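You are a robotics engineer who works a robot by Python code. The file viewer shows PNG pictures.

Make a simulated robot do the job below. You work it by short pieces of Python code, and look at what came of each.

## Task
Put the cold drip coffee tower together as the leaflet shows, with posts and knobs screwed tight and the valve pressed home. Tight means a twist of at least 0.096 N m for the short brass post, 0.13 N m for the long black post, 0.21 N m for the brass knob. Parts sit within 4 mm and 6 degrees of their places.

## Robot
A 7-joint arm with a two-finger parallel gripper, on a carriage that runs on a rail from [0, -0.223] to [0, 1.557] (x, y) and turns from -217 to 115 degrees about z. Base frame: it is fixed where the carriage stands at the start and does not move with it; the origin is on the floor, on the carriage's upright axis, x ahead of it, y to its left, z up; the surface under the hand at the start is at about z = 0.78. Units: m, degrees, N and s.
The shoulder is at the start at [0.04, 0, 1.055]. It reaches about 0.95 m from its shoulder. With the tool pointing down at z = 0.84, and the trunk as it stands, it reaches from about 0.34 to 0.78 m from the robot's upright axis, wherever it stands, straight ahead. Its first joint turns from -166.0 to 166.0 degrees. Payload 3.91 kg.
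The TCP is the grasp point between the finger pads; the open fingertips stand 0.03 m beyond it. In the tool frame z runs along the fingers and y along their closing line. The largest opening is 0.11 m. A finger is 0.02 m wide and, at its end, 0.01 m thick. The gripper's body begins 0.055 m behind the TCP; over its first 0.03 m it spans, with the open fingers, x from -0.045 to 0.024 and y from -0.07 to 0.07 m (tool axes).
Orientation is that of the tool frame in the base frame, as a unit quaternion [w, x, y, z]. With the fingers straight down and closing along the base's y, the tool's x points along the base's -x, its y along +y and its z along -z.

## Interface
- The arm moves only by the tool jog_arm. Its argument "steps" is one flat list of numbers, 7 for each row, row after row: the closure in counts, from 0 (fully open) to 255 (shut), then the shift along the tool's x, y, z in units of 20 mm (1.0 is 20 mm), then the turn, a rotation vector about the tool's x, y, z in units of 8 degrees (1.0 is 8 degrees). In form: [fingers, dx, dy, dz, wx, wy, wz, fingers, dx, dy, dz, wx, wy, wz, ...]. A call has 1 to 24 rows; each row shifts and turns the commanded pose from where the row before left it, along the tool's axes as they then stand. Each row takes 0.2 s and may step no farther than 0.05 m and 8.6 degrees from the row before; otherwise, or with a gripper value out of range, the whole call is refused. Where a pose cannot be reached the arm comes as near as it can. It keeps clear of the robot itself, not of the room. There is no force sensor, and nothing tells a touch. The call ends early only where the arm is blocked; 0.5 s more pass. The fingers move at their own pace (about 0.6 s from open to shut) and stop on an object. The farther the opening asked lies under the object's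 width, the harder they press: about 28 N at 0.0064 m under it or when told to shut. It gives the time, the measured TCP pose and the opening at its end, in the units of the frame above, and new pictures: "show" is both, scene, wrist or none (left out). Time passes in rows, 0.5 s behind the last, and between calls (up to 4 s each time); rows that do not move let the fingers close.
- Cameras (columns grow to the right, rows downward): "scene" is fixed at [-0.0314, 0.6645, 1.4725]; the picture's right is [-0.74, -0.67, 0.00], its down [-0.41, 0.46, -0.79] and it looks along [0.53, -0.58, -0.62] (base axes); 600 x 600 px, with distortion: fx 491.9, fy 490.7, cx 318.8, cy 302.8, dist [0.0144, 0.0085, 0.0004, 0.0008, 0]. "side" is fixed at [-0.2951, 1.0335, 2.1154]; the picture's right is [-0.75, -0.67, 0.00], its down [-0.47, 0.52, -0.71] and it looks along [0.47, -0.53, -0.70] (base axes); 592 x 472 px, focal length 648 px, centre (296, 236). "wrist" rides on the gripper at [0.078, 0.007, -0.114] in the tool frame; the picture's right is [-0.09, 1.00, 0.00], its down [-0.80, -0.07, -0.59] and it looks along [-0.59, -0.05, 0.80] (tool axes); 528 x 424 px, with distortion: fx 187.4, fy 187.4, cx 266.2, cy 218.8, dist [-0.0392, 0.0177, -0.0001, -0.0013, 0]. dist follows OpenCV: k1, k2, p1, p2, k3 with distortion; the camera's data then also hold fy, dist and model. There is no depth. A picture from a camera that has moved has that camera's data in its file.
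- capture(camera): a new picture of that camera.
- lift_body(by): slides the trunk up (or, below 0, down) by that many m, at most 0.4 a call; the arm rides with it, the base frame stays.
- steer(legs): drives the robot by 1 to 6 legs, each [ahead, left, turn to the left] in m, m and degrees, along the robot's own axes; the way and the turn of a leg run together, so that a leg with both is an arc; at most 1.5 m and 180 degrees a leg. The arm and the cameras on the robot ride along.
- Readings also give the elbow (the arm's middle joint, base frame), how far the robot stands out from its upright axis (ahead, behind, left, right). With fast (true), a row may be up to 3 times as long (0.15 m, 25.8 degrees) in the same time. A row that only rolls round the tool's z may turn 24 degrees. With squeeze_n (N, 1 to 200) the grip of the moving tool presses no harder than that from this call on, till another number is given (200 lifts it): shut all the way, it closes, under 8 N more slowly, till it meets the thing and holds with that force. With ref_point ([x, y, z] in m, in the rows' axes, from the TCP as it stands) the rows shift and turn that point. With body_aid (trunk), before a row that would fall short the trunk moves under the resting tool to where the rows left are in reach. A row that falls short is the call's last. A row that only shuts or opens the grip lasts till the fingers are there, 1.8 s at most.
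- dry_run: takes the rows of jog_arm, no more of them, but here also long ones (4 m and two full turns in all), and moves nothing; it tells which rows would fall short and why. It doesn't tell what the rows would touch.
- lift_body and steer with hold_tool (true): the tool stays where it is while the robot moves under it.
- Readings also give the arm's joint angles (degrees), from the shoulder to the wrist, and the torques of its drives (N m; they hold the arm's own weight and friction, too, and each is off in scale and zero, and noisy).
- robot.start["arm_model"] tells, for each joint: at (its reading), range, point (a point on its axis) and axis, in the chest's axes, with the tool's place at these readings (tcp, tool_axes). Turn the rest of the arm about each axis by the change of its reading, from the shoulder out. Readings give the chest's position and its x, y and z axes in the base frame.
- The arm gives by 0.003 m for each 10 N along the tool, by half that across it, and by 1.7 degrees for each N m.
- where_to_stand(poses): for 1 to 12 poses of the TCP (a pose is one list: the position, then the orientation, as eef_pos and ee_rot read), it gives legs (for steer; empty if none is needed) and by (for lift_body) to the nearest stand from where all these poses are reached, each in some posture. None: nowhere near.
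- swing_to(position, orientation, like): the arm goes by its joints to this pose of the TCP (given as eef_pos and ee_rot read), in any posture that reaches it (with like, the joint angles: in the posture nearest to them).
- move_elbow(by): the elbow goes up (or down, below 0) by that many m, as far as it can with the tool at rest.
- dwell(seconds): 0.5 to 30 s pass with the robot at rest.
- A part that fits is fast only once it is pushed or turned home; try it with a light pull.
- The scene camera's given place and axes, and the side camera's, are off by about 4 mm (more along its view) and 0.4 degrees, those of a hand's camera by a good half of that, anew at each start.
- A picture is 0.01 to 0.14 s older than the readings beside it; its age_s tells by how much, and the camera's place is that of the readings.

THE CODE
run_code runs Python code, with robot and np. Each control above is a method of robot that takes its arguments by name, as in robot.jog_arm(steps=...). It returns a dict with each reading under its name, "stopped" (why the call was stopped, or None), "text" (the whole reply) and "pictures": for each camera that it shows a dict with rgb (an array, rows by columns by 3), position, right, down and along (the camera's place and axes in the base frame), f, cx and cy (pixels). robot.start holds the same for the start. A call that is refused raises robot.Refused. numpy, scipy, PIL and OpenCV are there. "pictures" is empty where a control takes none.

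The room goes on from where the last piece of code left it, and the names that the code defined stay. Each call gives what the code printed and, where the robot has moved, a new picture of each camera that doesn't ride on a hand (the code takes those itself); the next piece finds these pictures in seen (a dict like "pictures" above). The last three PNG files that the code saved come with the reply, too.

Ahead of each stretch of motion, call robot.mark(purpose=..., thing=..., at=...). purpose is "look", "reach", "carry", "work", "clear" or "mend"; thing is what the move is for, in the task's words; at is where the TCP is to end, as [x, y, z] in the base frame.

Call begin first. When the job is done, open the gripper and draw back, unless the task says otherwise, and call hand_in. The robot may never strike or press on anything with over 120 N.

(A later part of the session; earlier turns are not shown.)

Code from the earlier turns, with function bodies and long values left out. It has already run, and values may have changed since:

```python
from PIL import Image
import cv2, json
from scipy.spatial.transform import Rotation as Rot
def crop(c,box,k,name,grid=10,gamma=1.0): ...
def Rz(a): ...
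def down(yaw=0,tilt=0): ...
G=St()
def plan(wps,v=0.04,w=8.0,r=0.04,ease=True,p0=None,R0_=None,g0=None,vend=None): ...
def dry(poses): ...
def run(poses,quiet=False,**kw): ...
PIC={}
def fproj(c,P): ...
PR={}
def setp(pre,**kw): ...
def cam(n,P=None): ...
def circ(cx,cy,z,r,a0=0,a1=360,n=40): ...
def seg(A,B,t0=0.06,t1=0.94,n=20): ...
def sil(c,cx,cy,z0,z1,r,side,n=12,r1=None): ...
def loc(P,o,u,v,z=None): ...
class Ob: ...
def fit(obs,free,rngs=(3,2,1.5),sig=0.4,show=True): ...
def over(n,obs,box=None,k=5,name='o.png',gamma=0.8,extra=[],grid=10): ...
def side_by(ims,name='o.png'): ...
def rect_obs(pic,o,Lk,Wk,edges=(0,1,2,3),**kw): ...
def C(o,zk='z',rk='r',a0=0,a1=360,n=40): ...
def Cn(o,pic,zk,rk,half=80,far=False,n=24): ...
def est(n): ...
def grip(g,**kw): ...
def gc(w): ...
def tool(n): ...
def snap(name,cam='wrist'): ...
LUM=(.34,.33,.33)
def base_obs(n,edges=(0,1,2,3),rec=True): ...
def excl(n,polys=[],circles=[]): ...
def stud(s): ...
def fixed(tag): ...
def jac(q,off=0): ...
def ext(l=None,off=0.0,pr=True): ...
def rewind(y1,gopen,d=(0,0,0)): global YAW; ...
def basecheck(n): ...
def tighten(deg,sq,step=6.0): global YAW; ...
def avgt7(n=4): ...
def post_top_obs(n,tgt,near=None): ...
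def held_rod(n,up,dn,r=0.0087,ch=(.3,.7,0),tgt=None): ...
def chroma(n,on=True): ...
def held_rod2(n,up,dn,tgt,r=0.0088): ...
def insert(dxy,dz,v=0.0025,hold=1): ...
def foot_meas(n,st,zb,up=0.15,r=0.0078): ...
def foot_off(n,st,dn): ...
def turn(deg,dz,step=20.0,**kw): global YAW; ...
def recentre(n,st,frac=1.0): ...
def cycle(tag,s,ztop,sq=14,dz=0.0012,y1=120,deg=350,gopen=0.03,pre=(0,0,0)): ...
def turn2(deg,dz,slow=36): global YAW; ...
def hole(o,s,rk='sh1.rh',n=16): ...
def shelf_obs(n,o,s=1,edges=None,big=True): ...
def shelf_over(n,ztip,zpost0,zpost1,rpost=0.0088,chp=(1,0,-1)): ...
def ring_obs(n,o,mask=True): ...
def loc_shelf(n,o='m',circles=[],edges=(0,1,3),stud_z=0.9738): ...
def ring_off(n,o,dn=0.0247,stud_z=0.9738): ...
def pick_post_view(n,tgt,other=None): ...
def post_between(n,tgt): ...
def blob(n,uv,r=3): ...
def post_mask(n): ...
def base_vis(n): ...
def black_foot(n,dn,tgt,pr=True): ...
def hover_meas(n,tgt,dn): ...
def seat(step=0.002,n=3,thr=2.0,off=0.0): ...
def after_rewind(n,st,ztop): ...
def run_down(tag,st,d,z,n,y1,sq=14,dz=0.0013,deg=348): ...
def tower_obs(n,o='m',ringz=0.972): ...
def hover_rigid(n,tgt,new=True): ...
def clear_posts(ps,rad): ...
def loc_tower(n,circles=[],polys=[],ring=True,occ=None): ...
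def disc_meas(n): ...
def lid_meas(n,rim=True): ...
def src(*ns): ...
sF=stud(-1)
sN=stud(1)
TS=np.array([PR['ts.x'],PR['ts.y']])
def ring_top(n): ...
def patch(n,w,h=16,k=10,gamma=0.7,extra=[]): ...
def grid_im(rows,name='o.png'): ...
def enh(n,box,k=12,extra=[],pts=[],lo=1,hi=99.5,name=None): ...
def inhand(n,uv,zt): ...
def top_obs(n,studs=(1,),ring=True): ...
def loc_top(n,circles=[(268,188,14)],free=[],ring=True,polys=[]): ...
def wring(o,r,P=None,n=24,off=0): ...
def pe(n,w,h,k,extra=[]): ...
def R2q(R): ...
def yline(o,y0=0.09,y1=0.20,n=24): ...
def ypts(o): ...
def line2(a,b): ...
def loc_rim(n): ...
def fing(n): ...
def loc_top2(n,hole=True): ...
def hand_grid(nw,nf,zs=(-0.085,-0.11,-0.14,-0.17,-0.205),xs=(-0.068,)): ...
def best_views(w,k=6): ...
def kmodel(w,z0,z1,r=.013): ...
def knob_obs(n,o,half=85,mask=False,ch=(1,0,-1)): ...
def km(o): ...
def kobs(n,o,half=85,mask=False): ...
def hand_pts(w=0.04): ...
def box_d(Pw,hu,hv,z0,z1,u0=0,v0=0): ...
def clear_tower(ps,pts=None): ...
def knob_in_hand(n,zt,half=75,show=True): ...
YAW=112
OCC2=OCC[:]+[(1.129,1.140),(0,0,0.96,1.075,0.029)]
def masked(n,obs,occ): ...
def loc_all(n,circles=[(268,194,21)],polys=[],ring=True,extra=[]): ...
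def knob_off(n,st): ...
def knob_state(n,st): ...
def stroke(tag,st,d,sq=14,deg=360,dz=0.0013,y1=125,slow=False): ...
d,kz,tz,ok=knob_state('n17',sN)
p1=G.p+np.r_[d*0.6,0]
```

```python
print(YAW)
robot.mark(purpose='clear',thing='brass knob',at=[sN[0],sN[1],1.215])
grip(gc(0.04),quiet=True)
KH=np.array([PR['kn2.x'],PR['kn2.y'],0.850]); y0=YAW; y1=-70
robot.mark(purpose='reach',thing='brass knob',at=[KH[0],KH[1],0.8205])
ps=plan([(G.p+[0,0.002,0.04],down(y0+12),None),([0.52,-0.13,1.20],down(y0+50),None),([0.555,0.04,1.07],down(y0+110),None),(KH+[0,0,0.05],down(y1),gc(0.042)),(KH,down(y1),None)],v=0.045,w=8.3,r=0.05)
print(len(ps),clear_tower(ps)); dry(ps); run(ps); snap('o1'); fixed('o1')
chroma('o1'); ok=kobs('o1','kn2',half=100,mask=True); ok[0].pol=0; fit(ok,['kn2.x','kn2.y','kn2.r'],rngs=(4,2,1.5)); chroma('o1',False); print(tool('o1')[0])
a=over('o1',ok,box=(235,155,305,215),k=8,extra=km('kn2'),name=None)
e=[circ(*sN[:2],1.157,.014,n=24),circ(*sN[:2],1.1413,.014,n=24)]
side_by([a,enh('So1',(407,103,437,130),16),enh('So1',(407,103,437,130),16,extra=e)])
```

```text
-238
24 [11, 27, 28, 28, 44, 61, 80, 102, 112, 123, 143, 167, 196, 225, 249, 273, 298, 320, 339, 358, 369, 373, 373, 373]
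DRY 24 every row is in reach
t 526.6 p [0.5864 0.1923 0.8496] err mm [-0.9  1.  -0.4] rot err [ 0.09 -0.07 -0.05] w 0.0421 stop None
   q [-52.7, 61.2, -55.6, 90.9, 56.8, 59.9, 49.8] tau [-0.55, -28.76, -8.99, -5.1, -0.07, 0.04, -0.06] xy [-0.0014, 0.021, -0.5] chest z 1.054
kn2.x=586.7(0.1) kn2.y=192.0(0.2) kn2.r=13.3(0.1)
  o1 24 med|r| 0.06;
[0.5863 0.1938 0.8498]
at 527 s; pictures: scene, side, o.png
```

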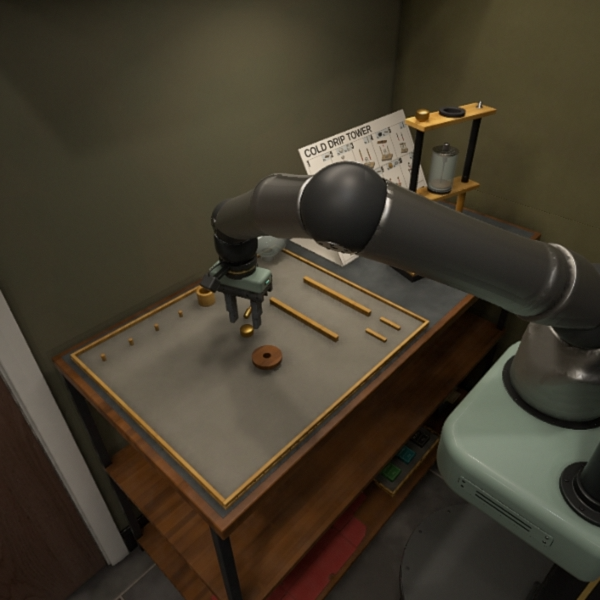

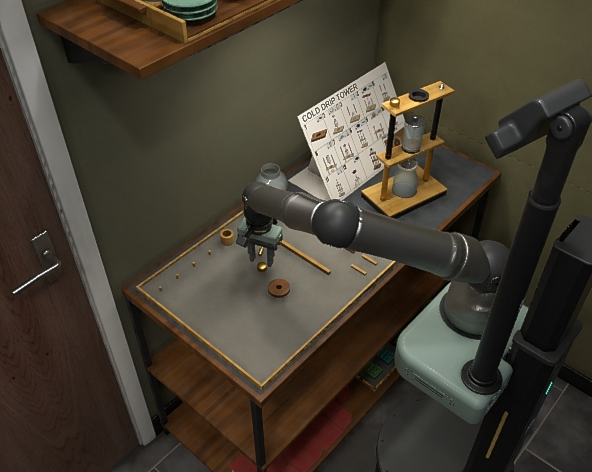

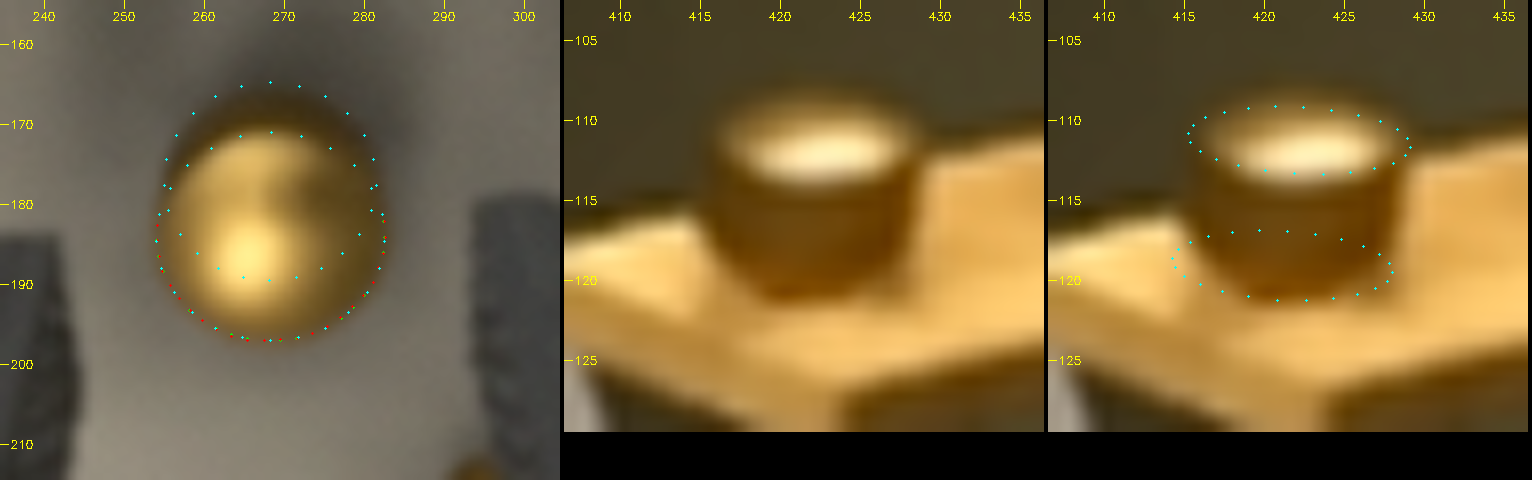

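```python
d=np.array([PR['kn2.x'],PR['kn2.y'],0.8205])-tool('o1')[0]; print(d)
run(plan([(G.p+[d[0],d[1],-0.012],None,None),(G.p+d,None,gc(0.038))],v=0.012,r=0.005)); ext(); snap('o2')
ZT=0.5*(tool('o2')[0][2]+est('o2')[0][2])-0.8033; print(ZT)
ok,w=knob_in_hand('o2',ZT,half=100)
im=PIC['o2']['rgb']; Image.fromarray(cv2.resize(im,None,fx=2,fy=2,interpolation=cv2.INTER_CUBIC)).save('p.png')
over('o2',ok,box=(235,160,305,225),k=10,extra=km('hk'));
```

```text
[ 0.0004 -0.0018 -0.0293]
t 527.7 p [0.5881 0.1886 0.8187] err mm [ 0.4 -0.9 -2. ] rot err [ 0.09 -0.07 -0.05] w 0.0378 stop None
   q [-51.2, 63.6, -53.2, 90.6, 58.4, 57.2, 48.9] tau [-1.42, -29.47, -9.05, -4.95, 0.05, 0.08, -0.09] xy [-0.0014, 0.021, -0.5] chest z 1.054
   Fext [-0.  -0.9 -0.2] t7 -0.021 d [-0.7  -0.63  0.46 -0.1   0.12 -0.04]
0.015866412994968937
hk.x=586.9(0.1) hk.y=191.9(0.2) hk.r=13.5(0.1)
  o2 24 med|r| 0.14;
knob in hand [ 0.69 -1.04 15.87]
at 528 s; pictures: scene, side, p.png, o.png
```

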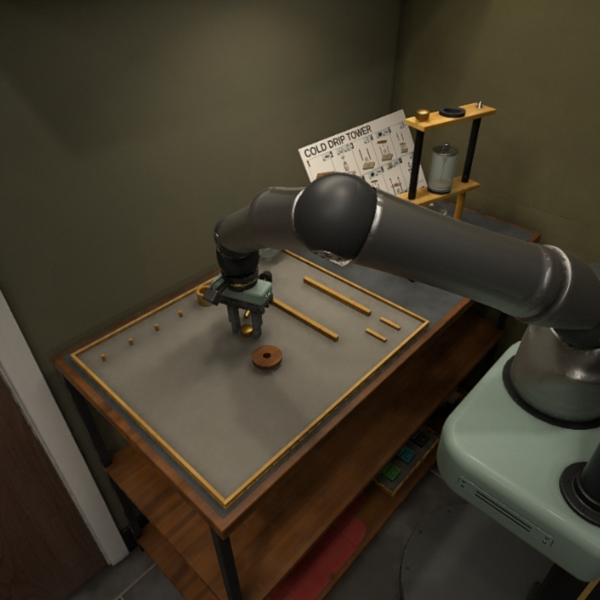

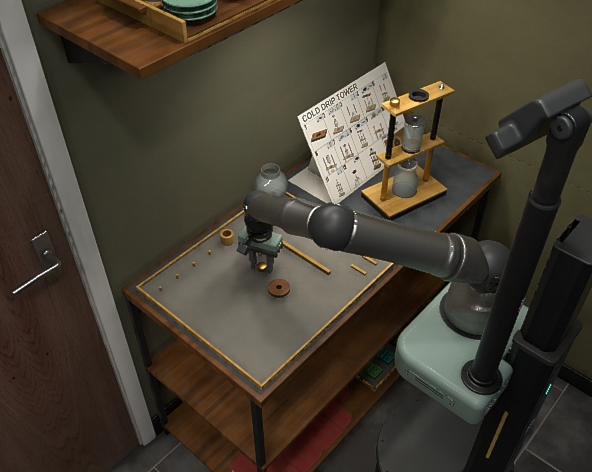

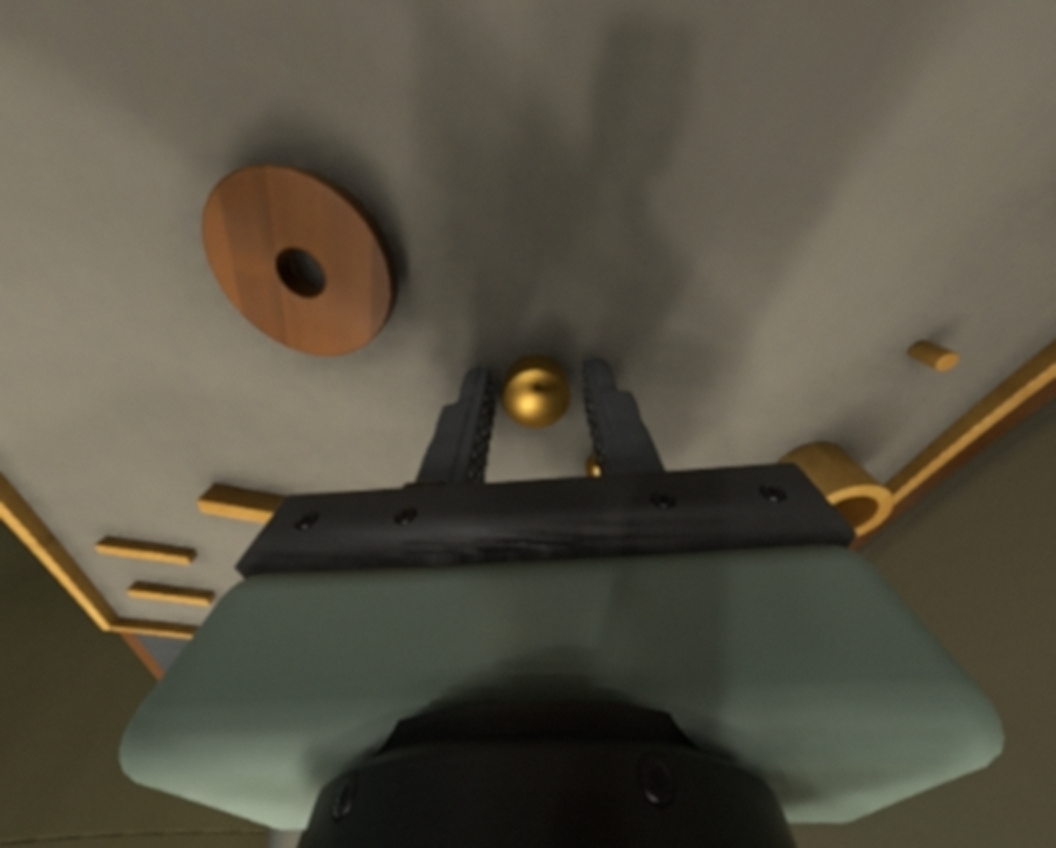

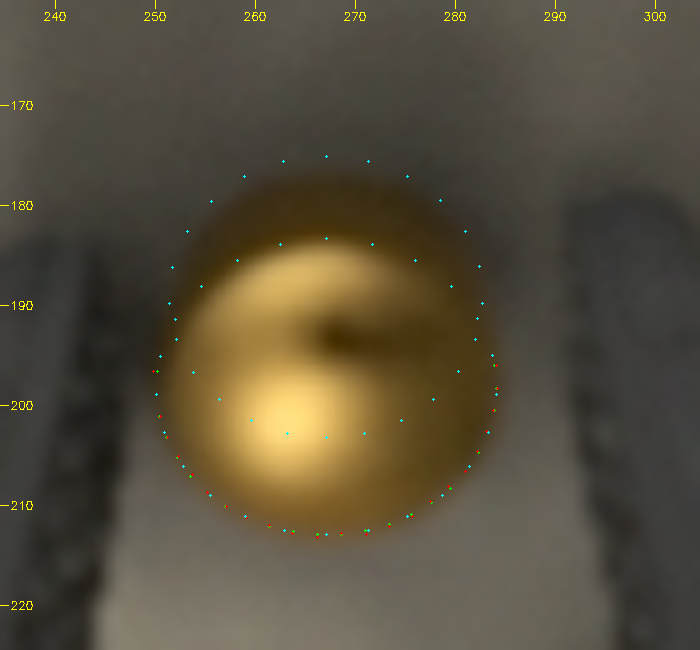

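```python
grip(255,squeeze_n=14); ext(); snap('o3')
n='o3'; ol=[Ob(n,Cn('lid',n,'z','r',far=True,half=100),ch=(1,0,-1),thr=1),Ob(n,C('lid','z','rh',n=16),ch=(1,0,0),thr=1)]+[Ob(n,lambda P,c:np.c_[np.full(12,P['L'+k+'.x']),np.linspace(-0.06,0.15,12),np.full(12,P['L'+k+'.z'])],ch=(.6,.4,-.3),thr=2) for k in '']
fit(ol,[n+'#'],rngs=(4,2,1.5)); print(tool(n)[0],est(n)[0])
ZT=tool(n)[0][2]-0.8033
ok,w=knob_in_hand('o3',ZT,half=70)
side_by([over('o3',ok,box=(240,165,300,220),k=9,extra=km('hk'),name=None),crop(PIC['n4'],(240,165,300,220),9,None,gamma=0.8)])
```

```text
t 528.6 p [0.588  0.1886 0.8188] err mm [ 0.3 -0.9 -1.9] rot err [ 0.09 -0.07 -0.05] w 0.0279 stop None
   q [-51.2, 63.5, -53.2, 90.6, 58.5, 57.2, 48.9] tau [-0.27, -28.91, -9.63, -5.41, 0.0, 0.17, -0.08] xy [-0.0014, 0.021, -0.5] chest z 1.054
   Fext [-0.4 -0.3 -0.5] t7 -0.011 d [ 0.45 -0.12 -0.12 -0.56  0.06  0.05]

  o3 39 med|r| 0.26;
[0.5874 0.1912 0.8203] [0.5883 0.1897 0.8189]
hk.x=586.8(0.1) hk.y=191.4(0.1)
  o3 24 med|r| 0.10;
knob in hand [ 0.32 -0.42 16.98]
at 529 s; pictures: scene, side, o.png
```

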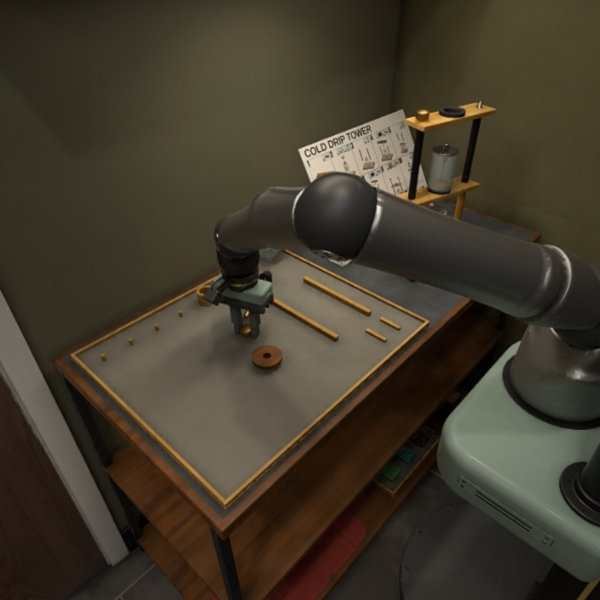

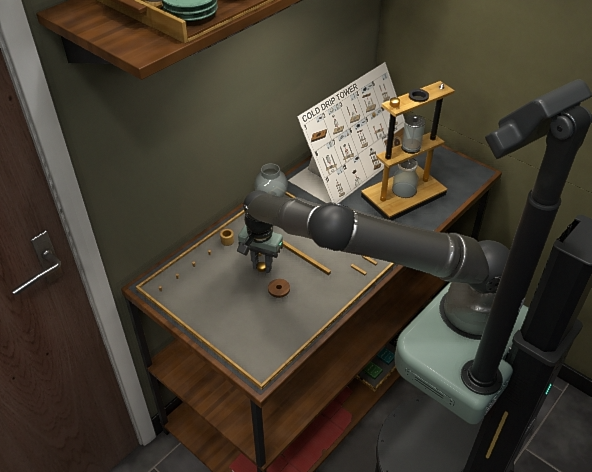

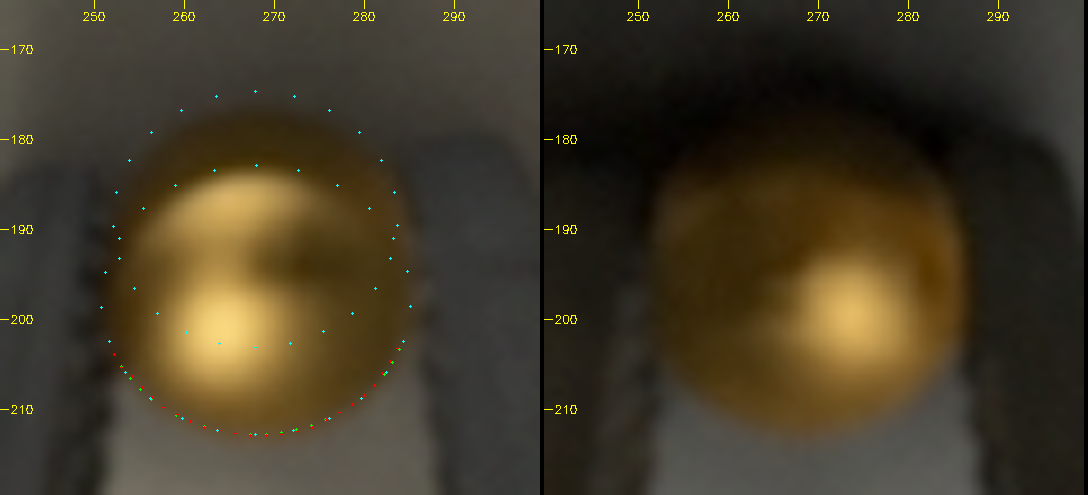

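```python
KIN=np.array([0.0004,-0.0001,0.0328]); YAW=106; Rk=down(YAW)
tgt=np.r_[sF[:2],1.1872]-np.r_[(Rk@KIN)[:2],0]
ps=plan([(G.p+[0,-0.002,0.04],down(-62),255),([0.53,0.02,1.10],down(-5),None),([0.47,-0.17,1.212],down(45),None),(np.r_[tgt[:2],1.215],Rk,None),(tgt,Rk,None)],v=0.045,w=8.3,r=0.05)
print(len(ps),clear_tower(ps,hand_pts(0.028))); dry(ps)
robot.mark(purpose='carry',thing='brass knob',at=[tgt[0],tgt[1],1.180])
run(ps); ext(); snap('o4')
ob=loc_all('o4'); d,gap=knob_off('o4',sF)
over('o4',ob,box=(180,80,380,250),k=5,extra=[circ(*sF[:2],1.1512,.003,n=12),circ(*sF[:2],1.1414,.008,n=20)]);
```

```text
25 [366, 360, 333, 305, 283, 254, 229, 207, 177, 149, 124, 108, 99, 71, 50, 39, 32, 31, 35, 35, 36, 33, 29, 14, 8]
DRY 25 every row is in reach
t 534.5 p [ 0.4545 -0.4154  1.1863] err mm [-1.1  0.3 -0.9] rot err [-0.05 -0.25 -0.15] w 0.0279 stop None
   q [25.7, 38.2, -42.0, 55.9, 24.6, 93.2, -165.5] tau [-0.38, -27.85, -4.17, -9.0, -0.14, 0.13, -0.04] xy [-0.0015, 0.021, -0.5] chest z 1.0551
   Fext [ 0.2 -0.2 -1.2] t7 0.029 d [ 0.34 -0.61  0.06 -0.57 -0.09  0.08]
o4 tool [ 0.4561 -0.4178  1.1868] tilt [ 0.21 -0.06] est [ 0.4552 -0.4154  1.1867] n 73 med 0.08
o4 tool [ 0.4561 -0.4178  1.1868] tilt [ 0.21 -0.06] est [ 0.4552 -0.4154  1.1867] n 78 med 0.09
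   to stud [-0.64  2.16] gap 2.8
at 534 s; pictures: scene, side, o.png
```

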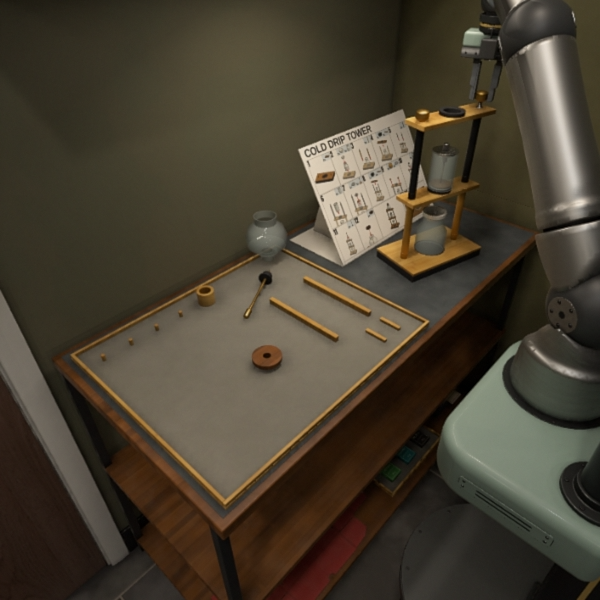

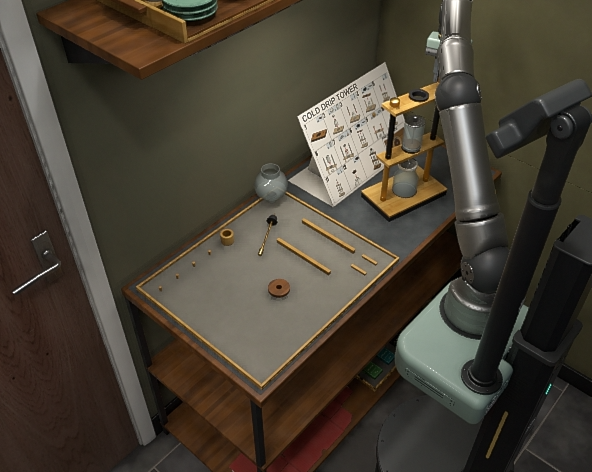

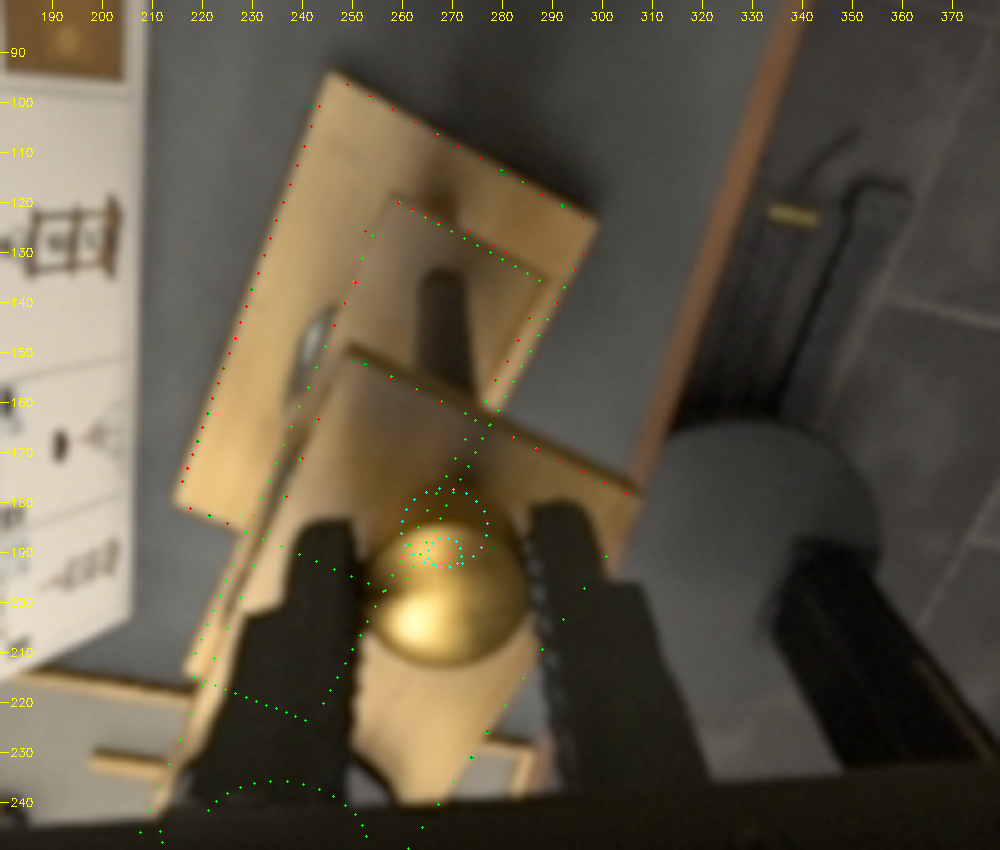

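```python
fixed('o4'); keep=dict(PR); res={}
for tag,ns in(('before',('Du1','Sx8')),('n5',('Sn5',)),('after',('So1','Do1'))):
    pass
def ts_fit(ns,free=('ts.x','ts.y','ts.a')):
    keep=dict(PR); ob=[]
    for m_ in ns:
        PIC[m_]['m'][:]=0; c=cam(m_)
        for s in(-1,1):
            U=fproj(c,np.vstack([circ(*stud(s)[:2],z,.016,n=12) for z in(1.14,1.162)])); cv2.fillConvexPoly(PIC[m_]['m'],cv2.convexHull(U.round().astype(np.int32)),1)
        U=fproj(c,np.vstack([circ(*TS,z,.031,n=20) for z in(1.14,1.15)])); cv2.fillConvexPoly(PIC[m_]['m'],cv2.convexHull(U.round().astype(np.int32)),1)
        ob+=rect_obs(m_,'ts','sh1.L','sh1.W',ch=LUM,thr=2)
    fit(ob,list(free),rngs=(2,1.5),show=False); print(ns,'far hole',(loc(PR,'ts',0,-.085)[:2]*1e3).round(1),'near hole',(loc(PR,'ts',0,.085)[:2]*1e3).round(1)); PR.update(keep)
for ns in(('Dv3',),('Dx1',),('Do1',),('So1',),('Sn5',),('So4',)): ts_fit(ns)
n='o4'
ex_=[Ob(n,lambda P,c,s=s:sil(c,*sF[:2],0.985,1.06,0.0087,s,10),ch=LUM,thr=1,mask=False) for s in(-1,1)]+[Ob(n,lambda P,c:seg(loc(P,'ts',-.03,-.045),loc(P,'ts',-.03,.0),0,1,8),ch=LUM,thr=1,mask=False)]
ob=loc_all(n,extra=ex_); pt,Rt=tool(n); kc=pt+Rt@KIN; print((sF[:2]-kc[:2])*1e3)
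e=[circ(*sF[:2],1.1512,.003,n=8),circ(*sF[:2],1.143,.003,n=8),circ(*(kc+[0,0,.0157]),.014,n=24)]
side_by([over(n,ob,box=(225,115,315,245),k=6,name=None),enh('So4',(465,82,497,116),16),enh('So4',(465,82,497,116),16,extra=e)])
```

```text
('Dv3',) far hole [ 453.9 -414.2] near hole [ 499.2 -250.4]
('Dx1',) far hole [ 454.4 -413.1] near hole [ 499.5 -249.2]
('Do1',) far hole [ 454.1 -412.9] near hole [ 498.8 -248.9]
('So1',) far hole [ 453.2 -412. ] near hole [ 498.2 -248.1]
('Sn5',) far hole [ 453.5 -412.4] near hole [ 498.2 -248.4]
('So4',) far hole [ 453.3 -411.9] near hole [ 498.3 -248. ]
o4 tool [ 0.4566 -0.4165  1.1875] tilt [ 0.15 -0.23] est [ 0.4552 -0.4154  1.1867] n 101 med 0.11
[-1.1757  0.9131]
at 534 s; pictures: o.png
```

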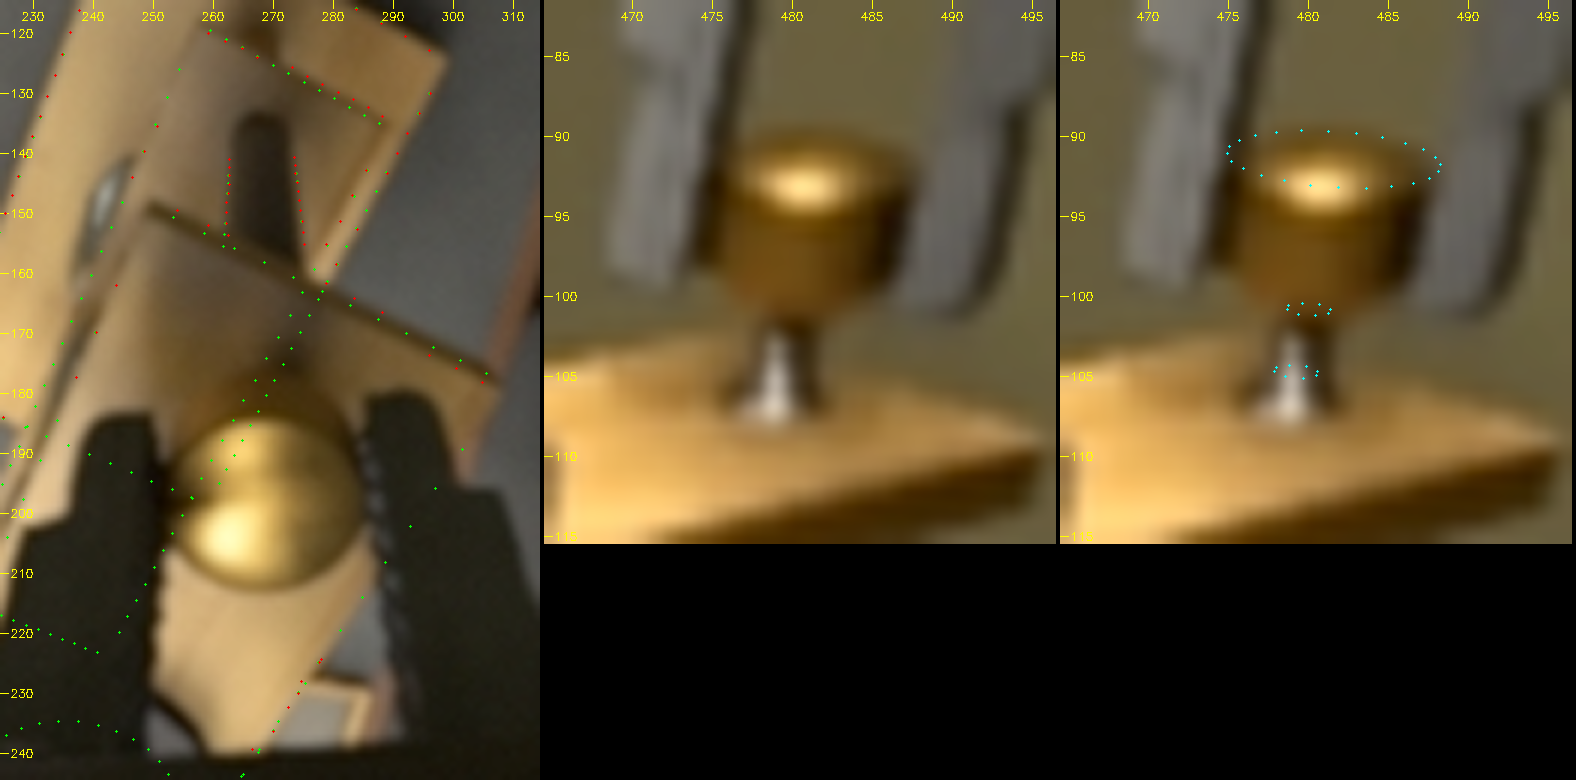

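```python
def far_obs(n):
    end=Ob(n,lambda P,c:seg(loc(P,'ts',-.03,-.105),loc(P,'ts',.03,-.105),0.08,0.92,14),ch=LUM,thr=1,mask=False,w=1.5)
    end.pol=1; end.find(2.5); a=len(end.idx); 
    # polarity: brighter toward the shelf's middle
    c=cam(n); uv=fproj(c,end.f(PR,c)); t=uv[-1]-uv[0]; nn=np.array([-t[1],t[0]]); end.pol=1 if nn@(fproj(c,loc(PR,'ts',0,-.08))[0]-uv[7])>0 else -1
    o=[end]+[Ob(n,lambda P,c,s=s:sil(c,*sF[:2],0.985,1.05,0.0087,s,10),ch=LUM,thr=1,mask=False) for s in(-1,1)]
    o+=[Ob(n,lambda P,c:seg(loc(P,'ts',-.03,-.05),loc(P,'ts',-.03,-.005),0,1,8),ch=LUM,thr=1,mask=False)]
    o+=[Ob(n,lambda P,c:seg(loc(P,'ts',.03,-.10),loc(P,'ts',.03,-.03),0,1,12),ch=LUM,thr=1)]
    o+=[Ob(n,lambda P,c:seg(loc(P,'ts',-.03,-.102),loc(P,'ts',-.03,-.09),0,1,4),ch=LUM,thr=1,mask=False)]
    return o+masked(n,base_obs(n,rec=False),OCC2)
def loc_far(n,show=False):
    excl(n,circles=[(268,196,21)]); ob=far_obs(n); fit(ob,[n+'#'],rngs=(3,2,1.5),show=False); pt,Rt=tool(n); kc=pt+Rt@KIN
    r=np.concatenate([x.res(PR,cam(n)) for x in ob]); d=sF[:2]-kc[:2]
    print(n,'tool',pt,'tilt',np.degrees(Rt[:2,2]).round(2),'n',len(r),'med %.2f'%np.median(np.abs(r)),'to stud',(d*1e3).round(2),'gap %.1f'%((kc[2]-1.1512)*1e3)); return ob,d
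ob,d=loc_far('o4'); print([np.round(o.res(PR,cam('o4')).mean(),2) if len(o.idx) else None for o in ob])
over('o4',ob,box=(205,85,320,245),k=7);
```

```text
o4 tool [ 0.4565 -0.4181  1.1869] tilt [ 0.19 -0.02] n 93 med 0.14 to stud [-1.01  2.44] gap 2.9
[np.float64(0.2), np.float64(0.29), np.float64(0.31), np.float64(-0.32), np.float64(0.05), np.float64(0.16), np.float64(0.01), np.float64(0.06), np.float64(-0.0), np.float64(-0.14)]
at 534 s; pictures: o.png
```

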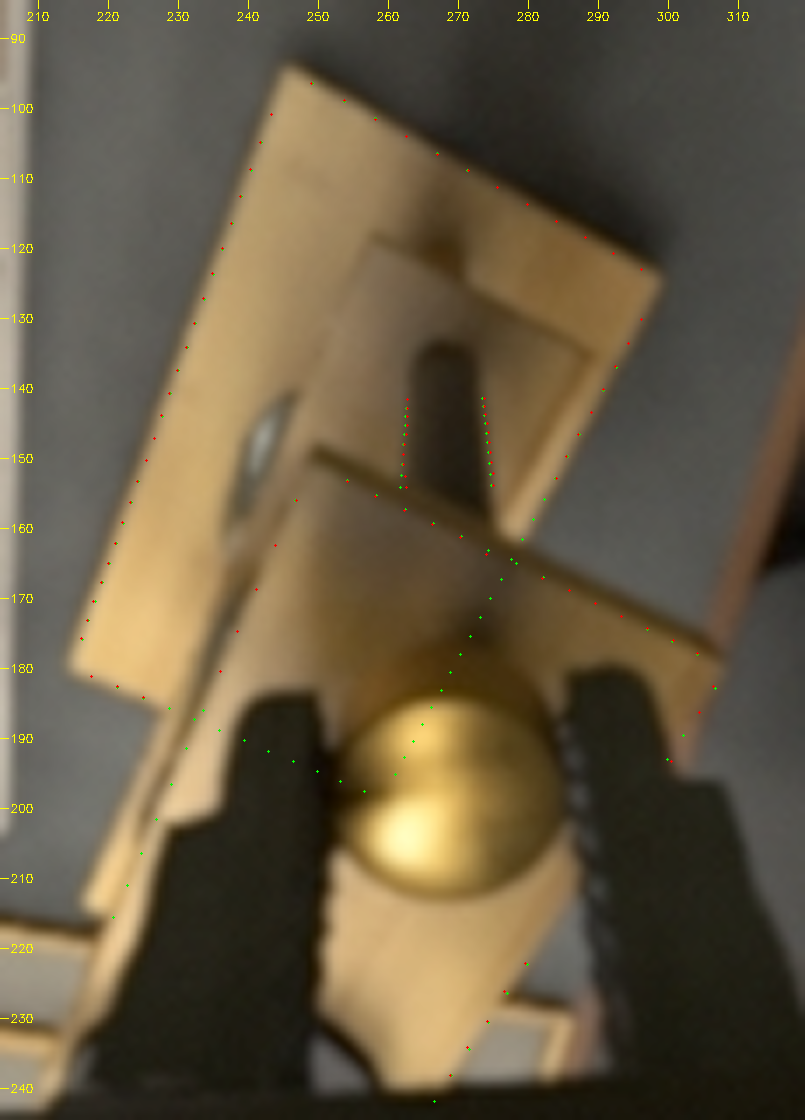

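```python
insert(np.array([-0.0011,0.0021])*0.9,0.0008,v=0.001,hold=0); snap('o5'); ob,d=loc_far('o5'); fixed('o5')
pt,Rt=tool('o5'); kc=pt+Rt@KIN
e=[circ(*sF[:2],1.1512,.003,n=8),circ(*sF[:2],1.143,.003,n=8),circ(*(kc+[0,0,.0157]),.014,n=24)]
side_by([enh('So5',(465,82,497,116),16),enh('So5',(465,82,497,116),16,extra=e)])
```

```text
t 535.1 p [ 0.454  -0.4141  1.1848] err mm [-0.6 -0.3 -1.6] rot err [-0.14 -0.18 -0.15] w 0.0279 stop None
   q [25.3, 37.9, -42.1, 56.7, 24.4, 92.9, -165.5] tau [-1.24, -28.37, -4.06, -8.59, -0.16, 0.07, -0.1] xy [-0.0014, 0.021, -0.5] chest z 1.0551
o5 tool [ 0.4554 -0.4164  1.1861] tilt [ 0.16 -0.02] n 90 med 0.12 to stud [0.05 0.71] gap 2.1
at 535 s; pictures: scene, side, o.png
```

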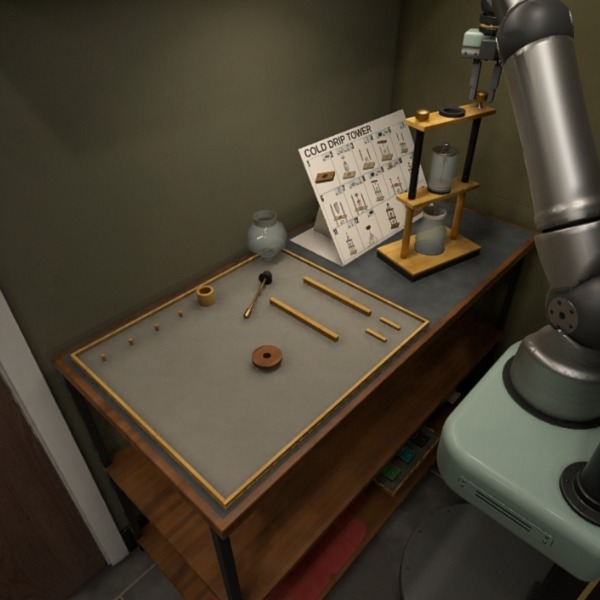

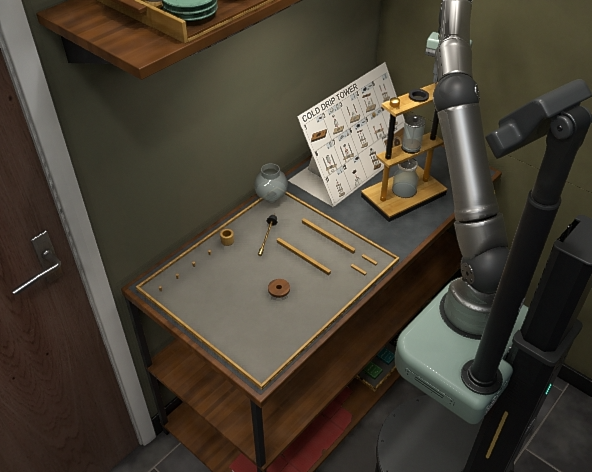

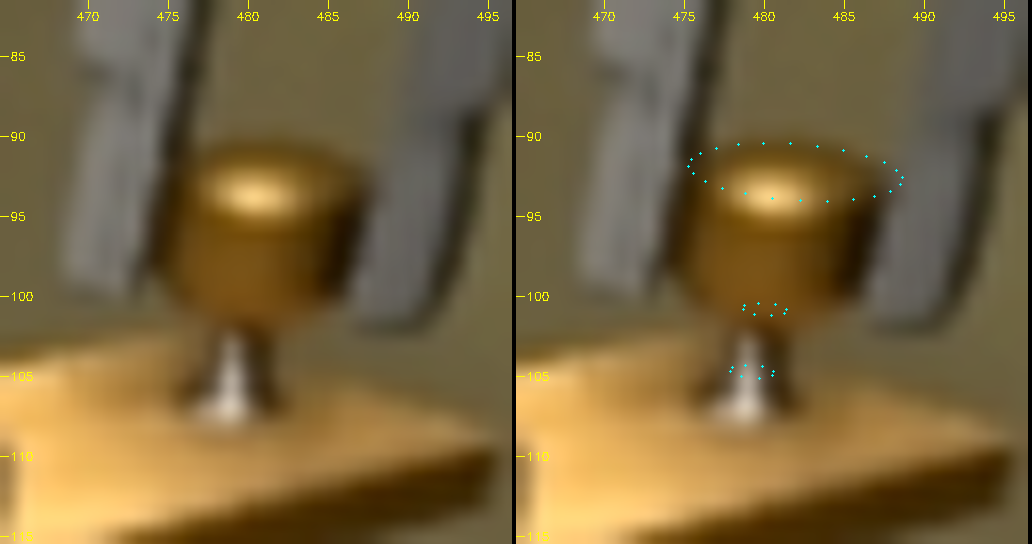

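```python
insert((0,0.0003),0.0038,v=0.0008,hold=0); F,_=ext(); snap('o6'); ob,d=loc_far('o6')
if F[2]<2.0:
    ok_=seat(step=0.0012,n=5,thr=2.0); snap('o7'); ob,d=loc_far('o7'); print(ok_,G.p)
```

```text
t 536.5 p [ 0.4514 -0.4122  1.1849] err mm [-3.2  1.3  2.3] rot err [-0.21 -0.27 -0.15] w 0.0279 stop None
   q [25.0, 37.5, -42.1, 57.5, 24.2, 92.2, -165.6] tau [-1.27, -22.59, -2.21, -6.02, -0.22, 0.15, -0.09] xy [-0.0014, 0.021, -0.5] chest z 1.0552
   Fext [-0.1 -0.9  7.8] t7 -0.021 d [-0.55  3.97  2.01  2.6  -0.17  0.1 ]
o6 tool [ 0.455  -0.4149  1.1844] tilt [ 0.23 -0.19] n 93 med 0.12 to stud [ 0.47 -0.7 ] gap 0.4
at 537 s; pictures: scene, side
```

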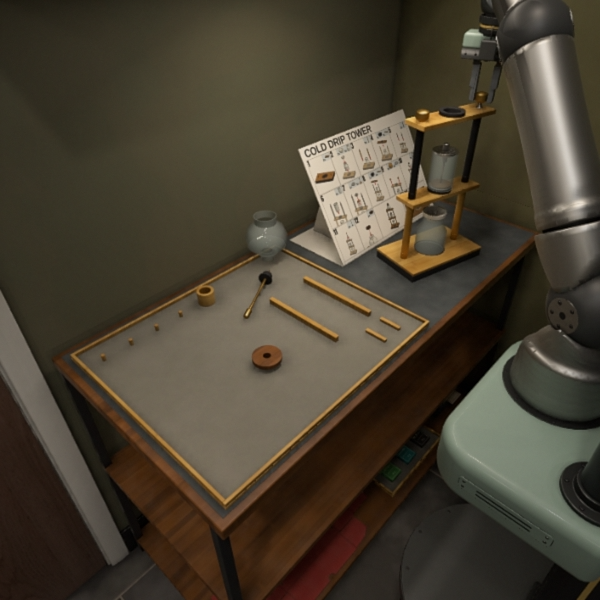

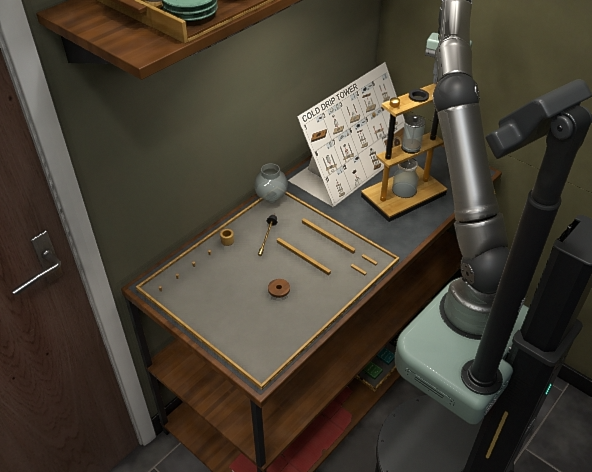

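```python
robot.mark(purpose='mend',thing='brass knob',at=[sF[0],sF[1],1.180])
p0=G.p.copy()
run([(p0+[0.0001,-0.0002,0.001],G.R.copy(),255),(p0+[0.0004,-0.0007,0.0012],G.R.copy(),255),(p0+[0.0006,-0.0011,0.001],G.R.copy(),255),(p0+[0.0006,-0.0011,0.0002],G.R.copy(),255)]); F,_=ext(); snap('o7'); ob,d=loc_far('o7')
```

```text
t 537.5 p [ 0.4519 -0.4125  1.1849] err mm [-3.3  2.1  2.1] rot err [-0.14 -0.18 -0.15] w 0.0279 stop None
   q [25.2, 37.7, -42.0, 57.1, 24.3, 92.5, -165.5] tau [0.39, -21.41, -1.84, -6.56, 0.0, -0.11, -0.08] xy [-0.0014, 0.021, -0.5] chest z 1.0552
   Fext [-1.4  0.5  8.6] t7 -0.011 d [ 1.11  5.14  2.37  2.02  0.05 -0.16]
o7 tool [ 0.455  -0.415   1.1845] tilt [ 0.23 -0.13] n 92 med 0.13 to stud [ 0.4  -0.62] gap 0.5
at 538 s; pictures: scene, side
```

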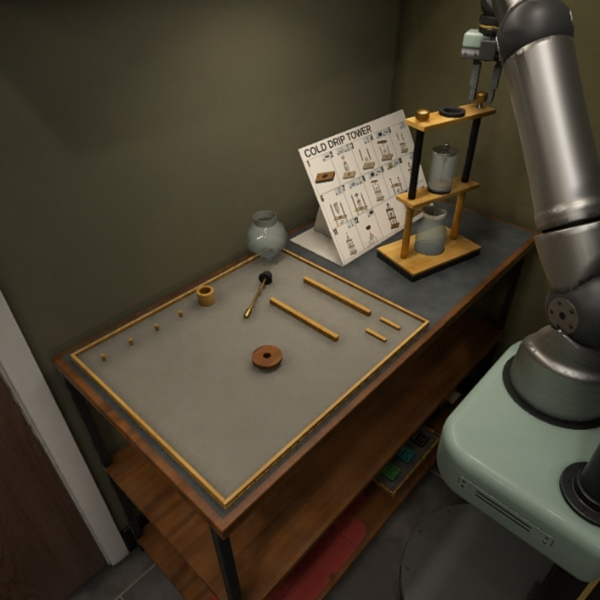

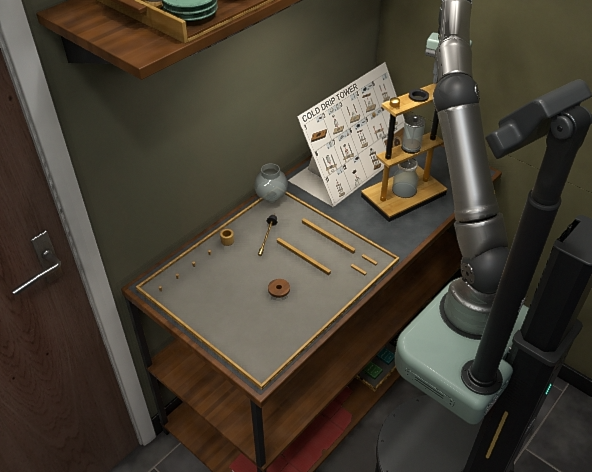

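```python
p0=G.p.copy()
run([(p0+[0,0,0.0015],G.R.copy(),255),(p0+[0,0,0.0027],G.R.copy(),255)]); F,_=ext(); snap('o8'); ob,d=loc_far('o8')
ok,w=knob_in_hand('o8',0.017,half=60)
```

```text
t 538.2 p [ 0.4538 -0.415   1.1838] err mm [-1.4 -0.4 -1.7] rot err [-0.23 -0.11 -0.15] w 0.0279 stop None
   q [25.4, 37.9, -41.8, 56.7, 24.3, 92.8, -165.4] tau [-0.51, -27.27, -4.14, -8.23, -0.04, 0.05, -0.1] xy [-0.0014, 0.021, -0.5] chest z 1.055
   Fext [ 0.1 -0.1  0.2] t7 -0.031 d [ 0.21 -0.17  0.08  0.27  0.01 -0.01]
o8 tool [ 0.4555 -0.4158  1.1854] tilt [ 0.15 -0.04] n 92 med 0.10 to stud [-0.07  0.07] gap 1.4
hk.x=455.8(0.2) hk.y=-415.6(0.1)
  o8 24 med|r| 0.17;
knob in hand [-0.08 -0.29 17.  ]
at 538 s; pictures: scene, side
```

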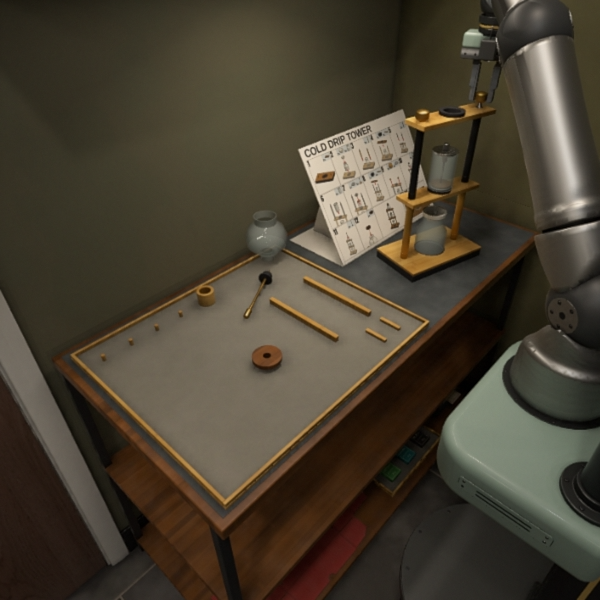

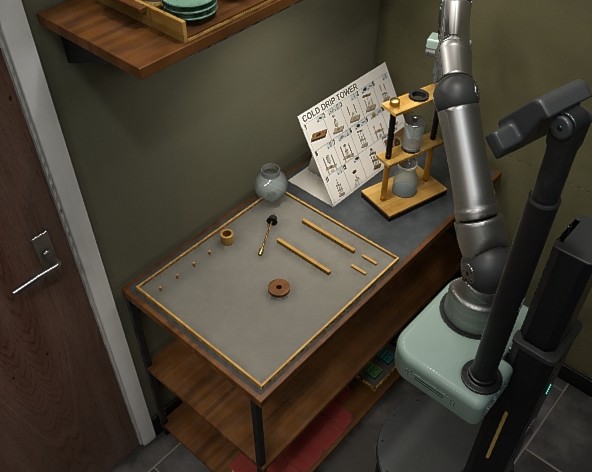

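```python
robot.mark(purpose='carry',thing='brass knob',at=[sF[0],sF[1],1.180])
insert((0.0001,-0.0005),0.0026,v=0.00065,hold=0); F,_=ext(); snap('o9'); ob,d=loc_far('o9')
if F[2]<2.0:
    ok_=seat(step=0.0012,n=5,thr=2.0); snap('o10'); ob,d=loc_far('o10'); print(ok_,G.p)
```

```text
t 539.4 p [ 0.4544 -0.4143  1.1825] err mm [-0.9  0.8 -0.4] rot err [-0.05 -0.25 -0.15] w 0.0279 stop None
   q [25.3, 37.9, -41.8, 57.1, 24.3, 92.4, -165.5] tau [-1.18, -27.44, -3.73, -8.5, -0.01, 0.13, -0.08] xy [-0.0014, 0.021, -0.5] chest z 1.0551
   Fext [-0.2 -0.8 -0.2] t7 -0.011 d [-0.46 -0.33  0.5   0.    0.04  0.08]
o9 tool [ 0.4557 -0.4165  1.1832] tilt [ 0.21 -0.06] n 92 med 0.14 to stud [-0.23  0.81] gap -0.8
   Fext [-0.4 -1.1 -0.7] t7 -0.041 d [-0.64 -0.4   0.4  -0.31  0.13  0.15]
   Fext [-1.  -0.9  0.1] t7 -0.061 d [ 0.12  0.25  1.12 -0.48  0.18  0.11]
   Fext [-0.5 -0.7  3.1] t7 -0.041 d [-0.53  1.33  1.37  1.03 -0.04 -0.01]
o10 tool [ 0.4556 -0.4173  1.1802] tilt [ 0.18 -0.01] n 85 med 0.10 to stud [-0.12  1.56] gap -3.8
True [ 0.4553 -0.4151  1.1793]
at 541 s; pictures: scene, side
```

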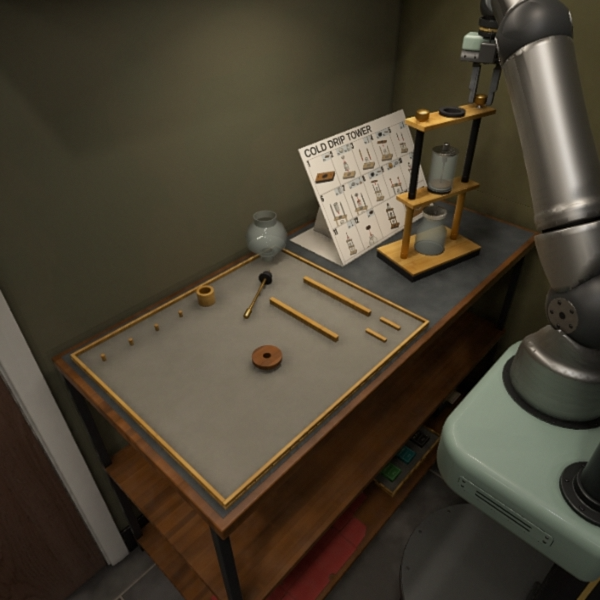

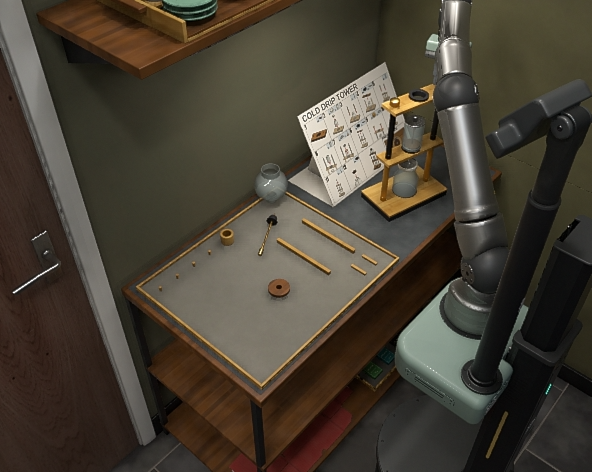

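```python
n_=18; dry([(G.p+[0,0,-0.0012*(k+1)/n_],G.R@Rz(356*(k+1)/n_),255) for k in range(n_)])
robot.mark(purpose='work',thing='brass knob',at=[sF[0],sF[1],1.174])
sFe=np.array([0.4557,-0.4169])
def knob_state_far(n):
    excl(n,circles=[(268,196,21)]); ob=far_obs(n); fit(ob,[n+'#'],rngs=(3,2,1.5),show=False); pt,Rt=tool(n)
    setp('hk',x=sFe[0],y=sFe[1],z=pt[2]-0.0172,r=0.0139,zb=pt[2]-0.033); chroma(n)
    ok=[Ob(n,Cn('hk',n,'z','r',far=True,half=60,n=16),ch=(1,0,0),thr=1.,mask=False)]
    fit(ok,['hk.z'],rngs=(3,1.5),show=False); chroma(n,False); d=sFe-pt[:2]; PR['hk.zb']=PR['hk.z']-.0157
    print('   tool->stud',(d*1e3).round(1),'knob top edge %.4f'%PR['hk.z'],'tool z %.4f'%pt[2]); return d,PR['hk.z'],pt[2],ok
t7=turn(356,0.0012); print(G.last['joints allow a turn about the tool\'s z of'],G.last['elbow'])
rewind(106,0.038); snap('o11'); d,kz,tz,ok=knob_state_far('o11')
over('o11',ok,box=(235,160,305,225),k=10,extra=km('hk'));
```

```text
DRY 18 every row is in reach
t 545.5 p [ 0.4531 -0.4157  1.1776] err mm [-2.2 -0.6 -0.5] rot err [-0.25  0.04 -0.3 ] w 0.0276 stop None
   q [13.9, 59.8, -95.1, 57.7, 65.9, 109.3, 172.8] tau [-2.68, -25.21, -6.93, -2.59, -0.15, 0.86, -0.04] xy [-0.0015, 0.021, -0.5] chest z 1.0538
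   Fext [ 0.4 -4.3  6.6] t7 0.028 d [-1.96  2.7   2.71  0.46 -0.1   0.8 ]
[0.0, -360.0] [0.3455, -0.0972, 1.2469]
   tool->stud [ 1.2 -0.2] knob top edge 1.1606 tool z 1.1761
at 550 s; pictures: scene, side, o.png
```

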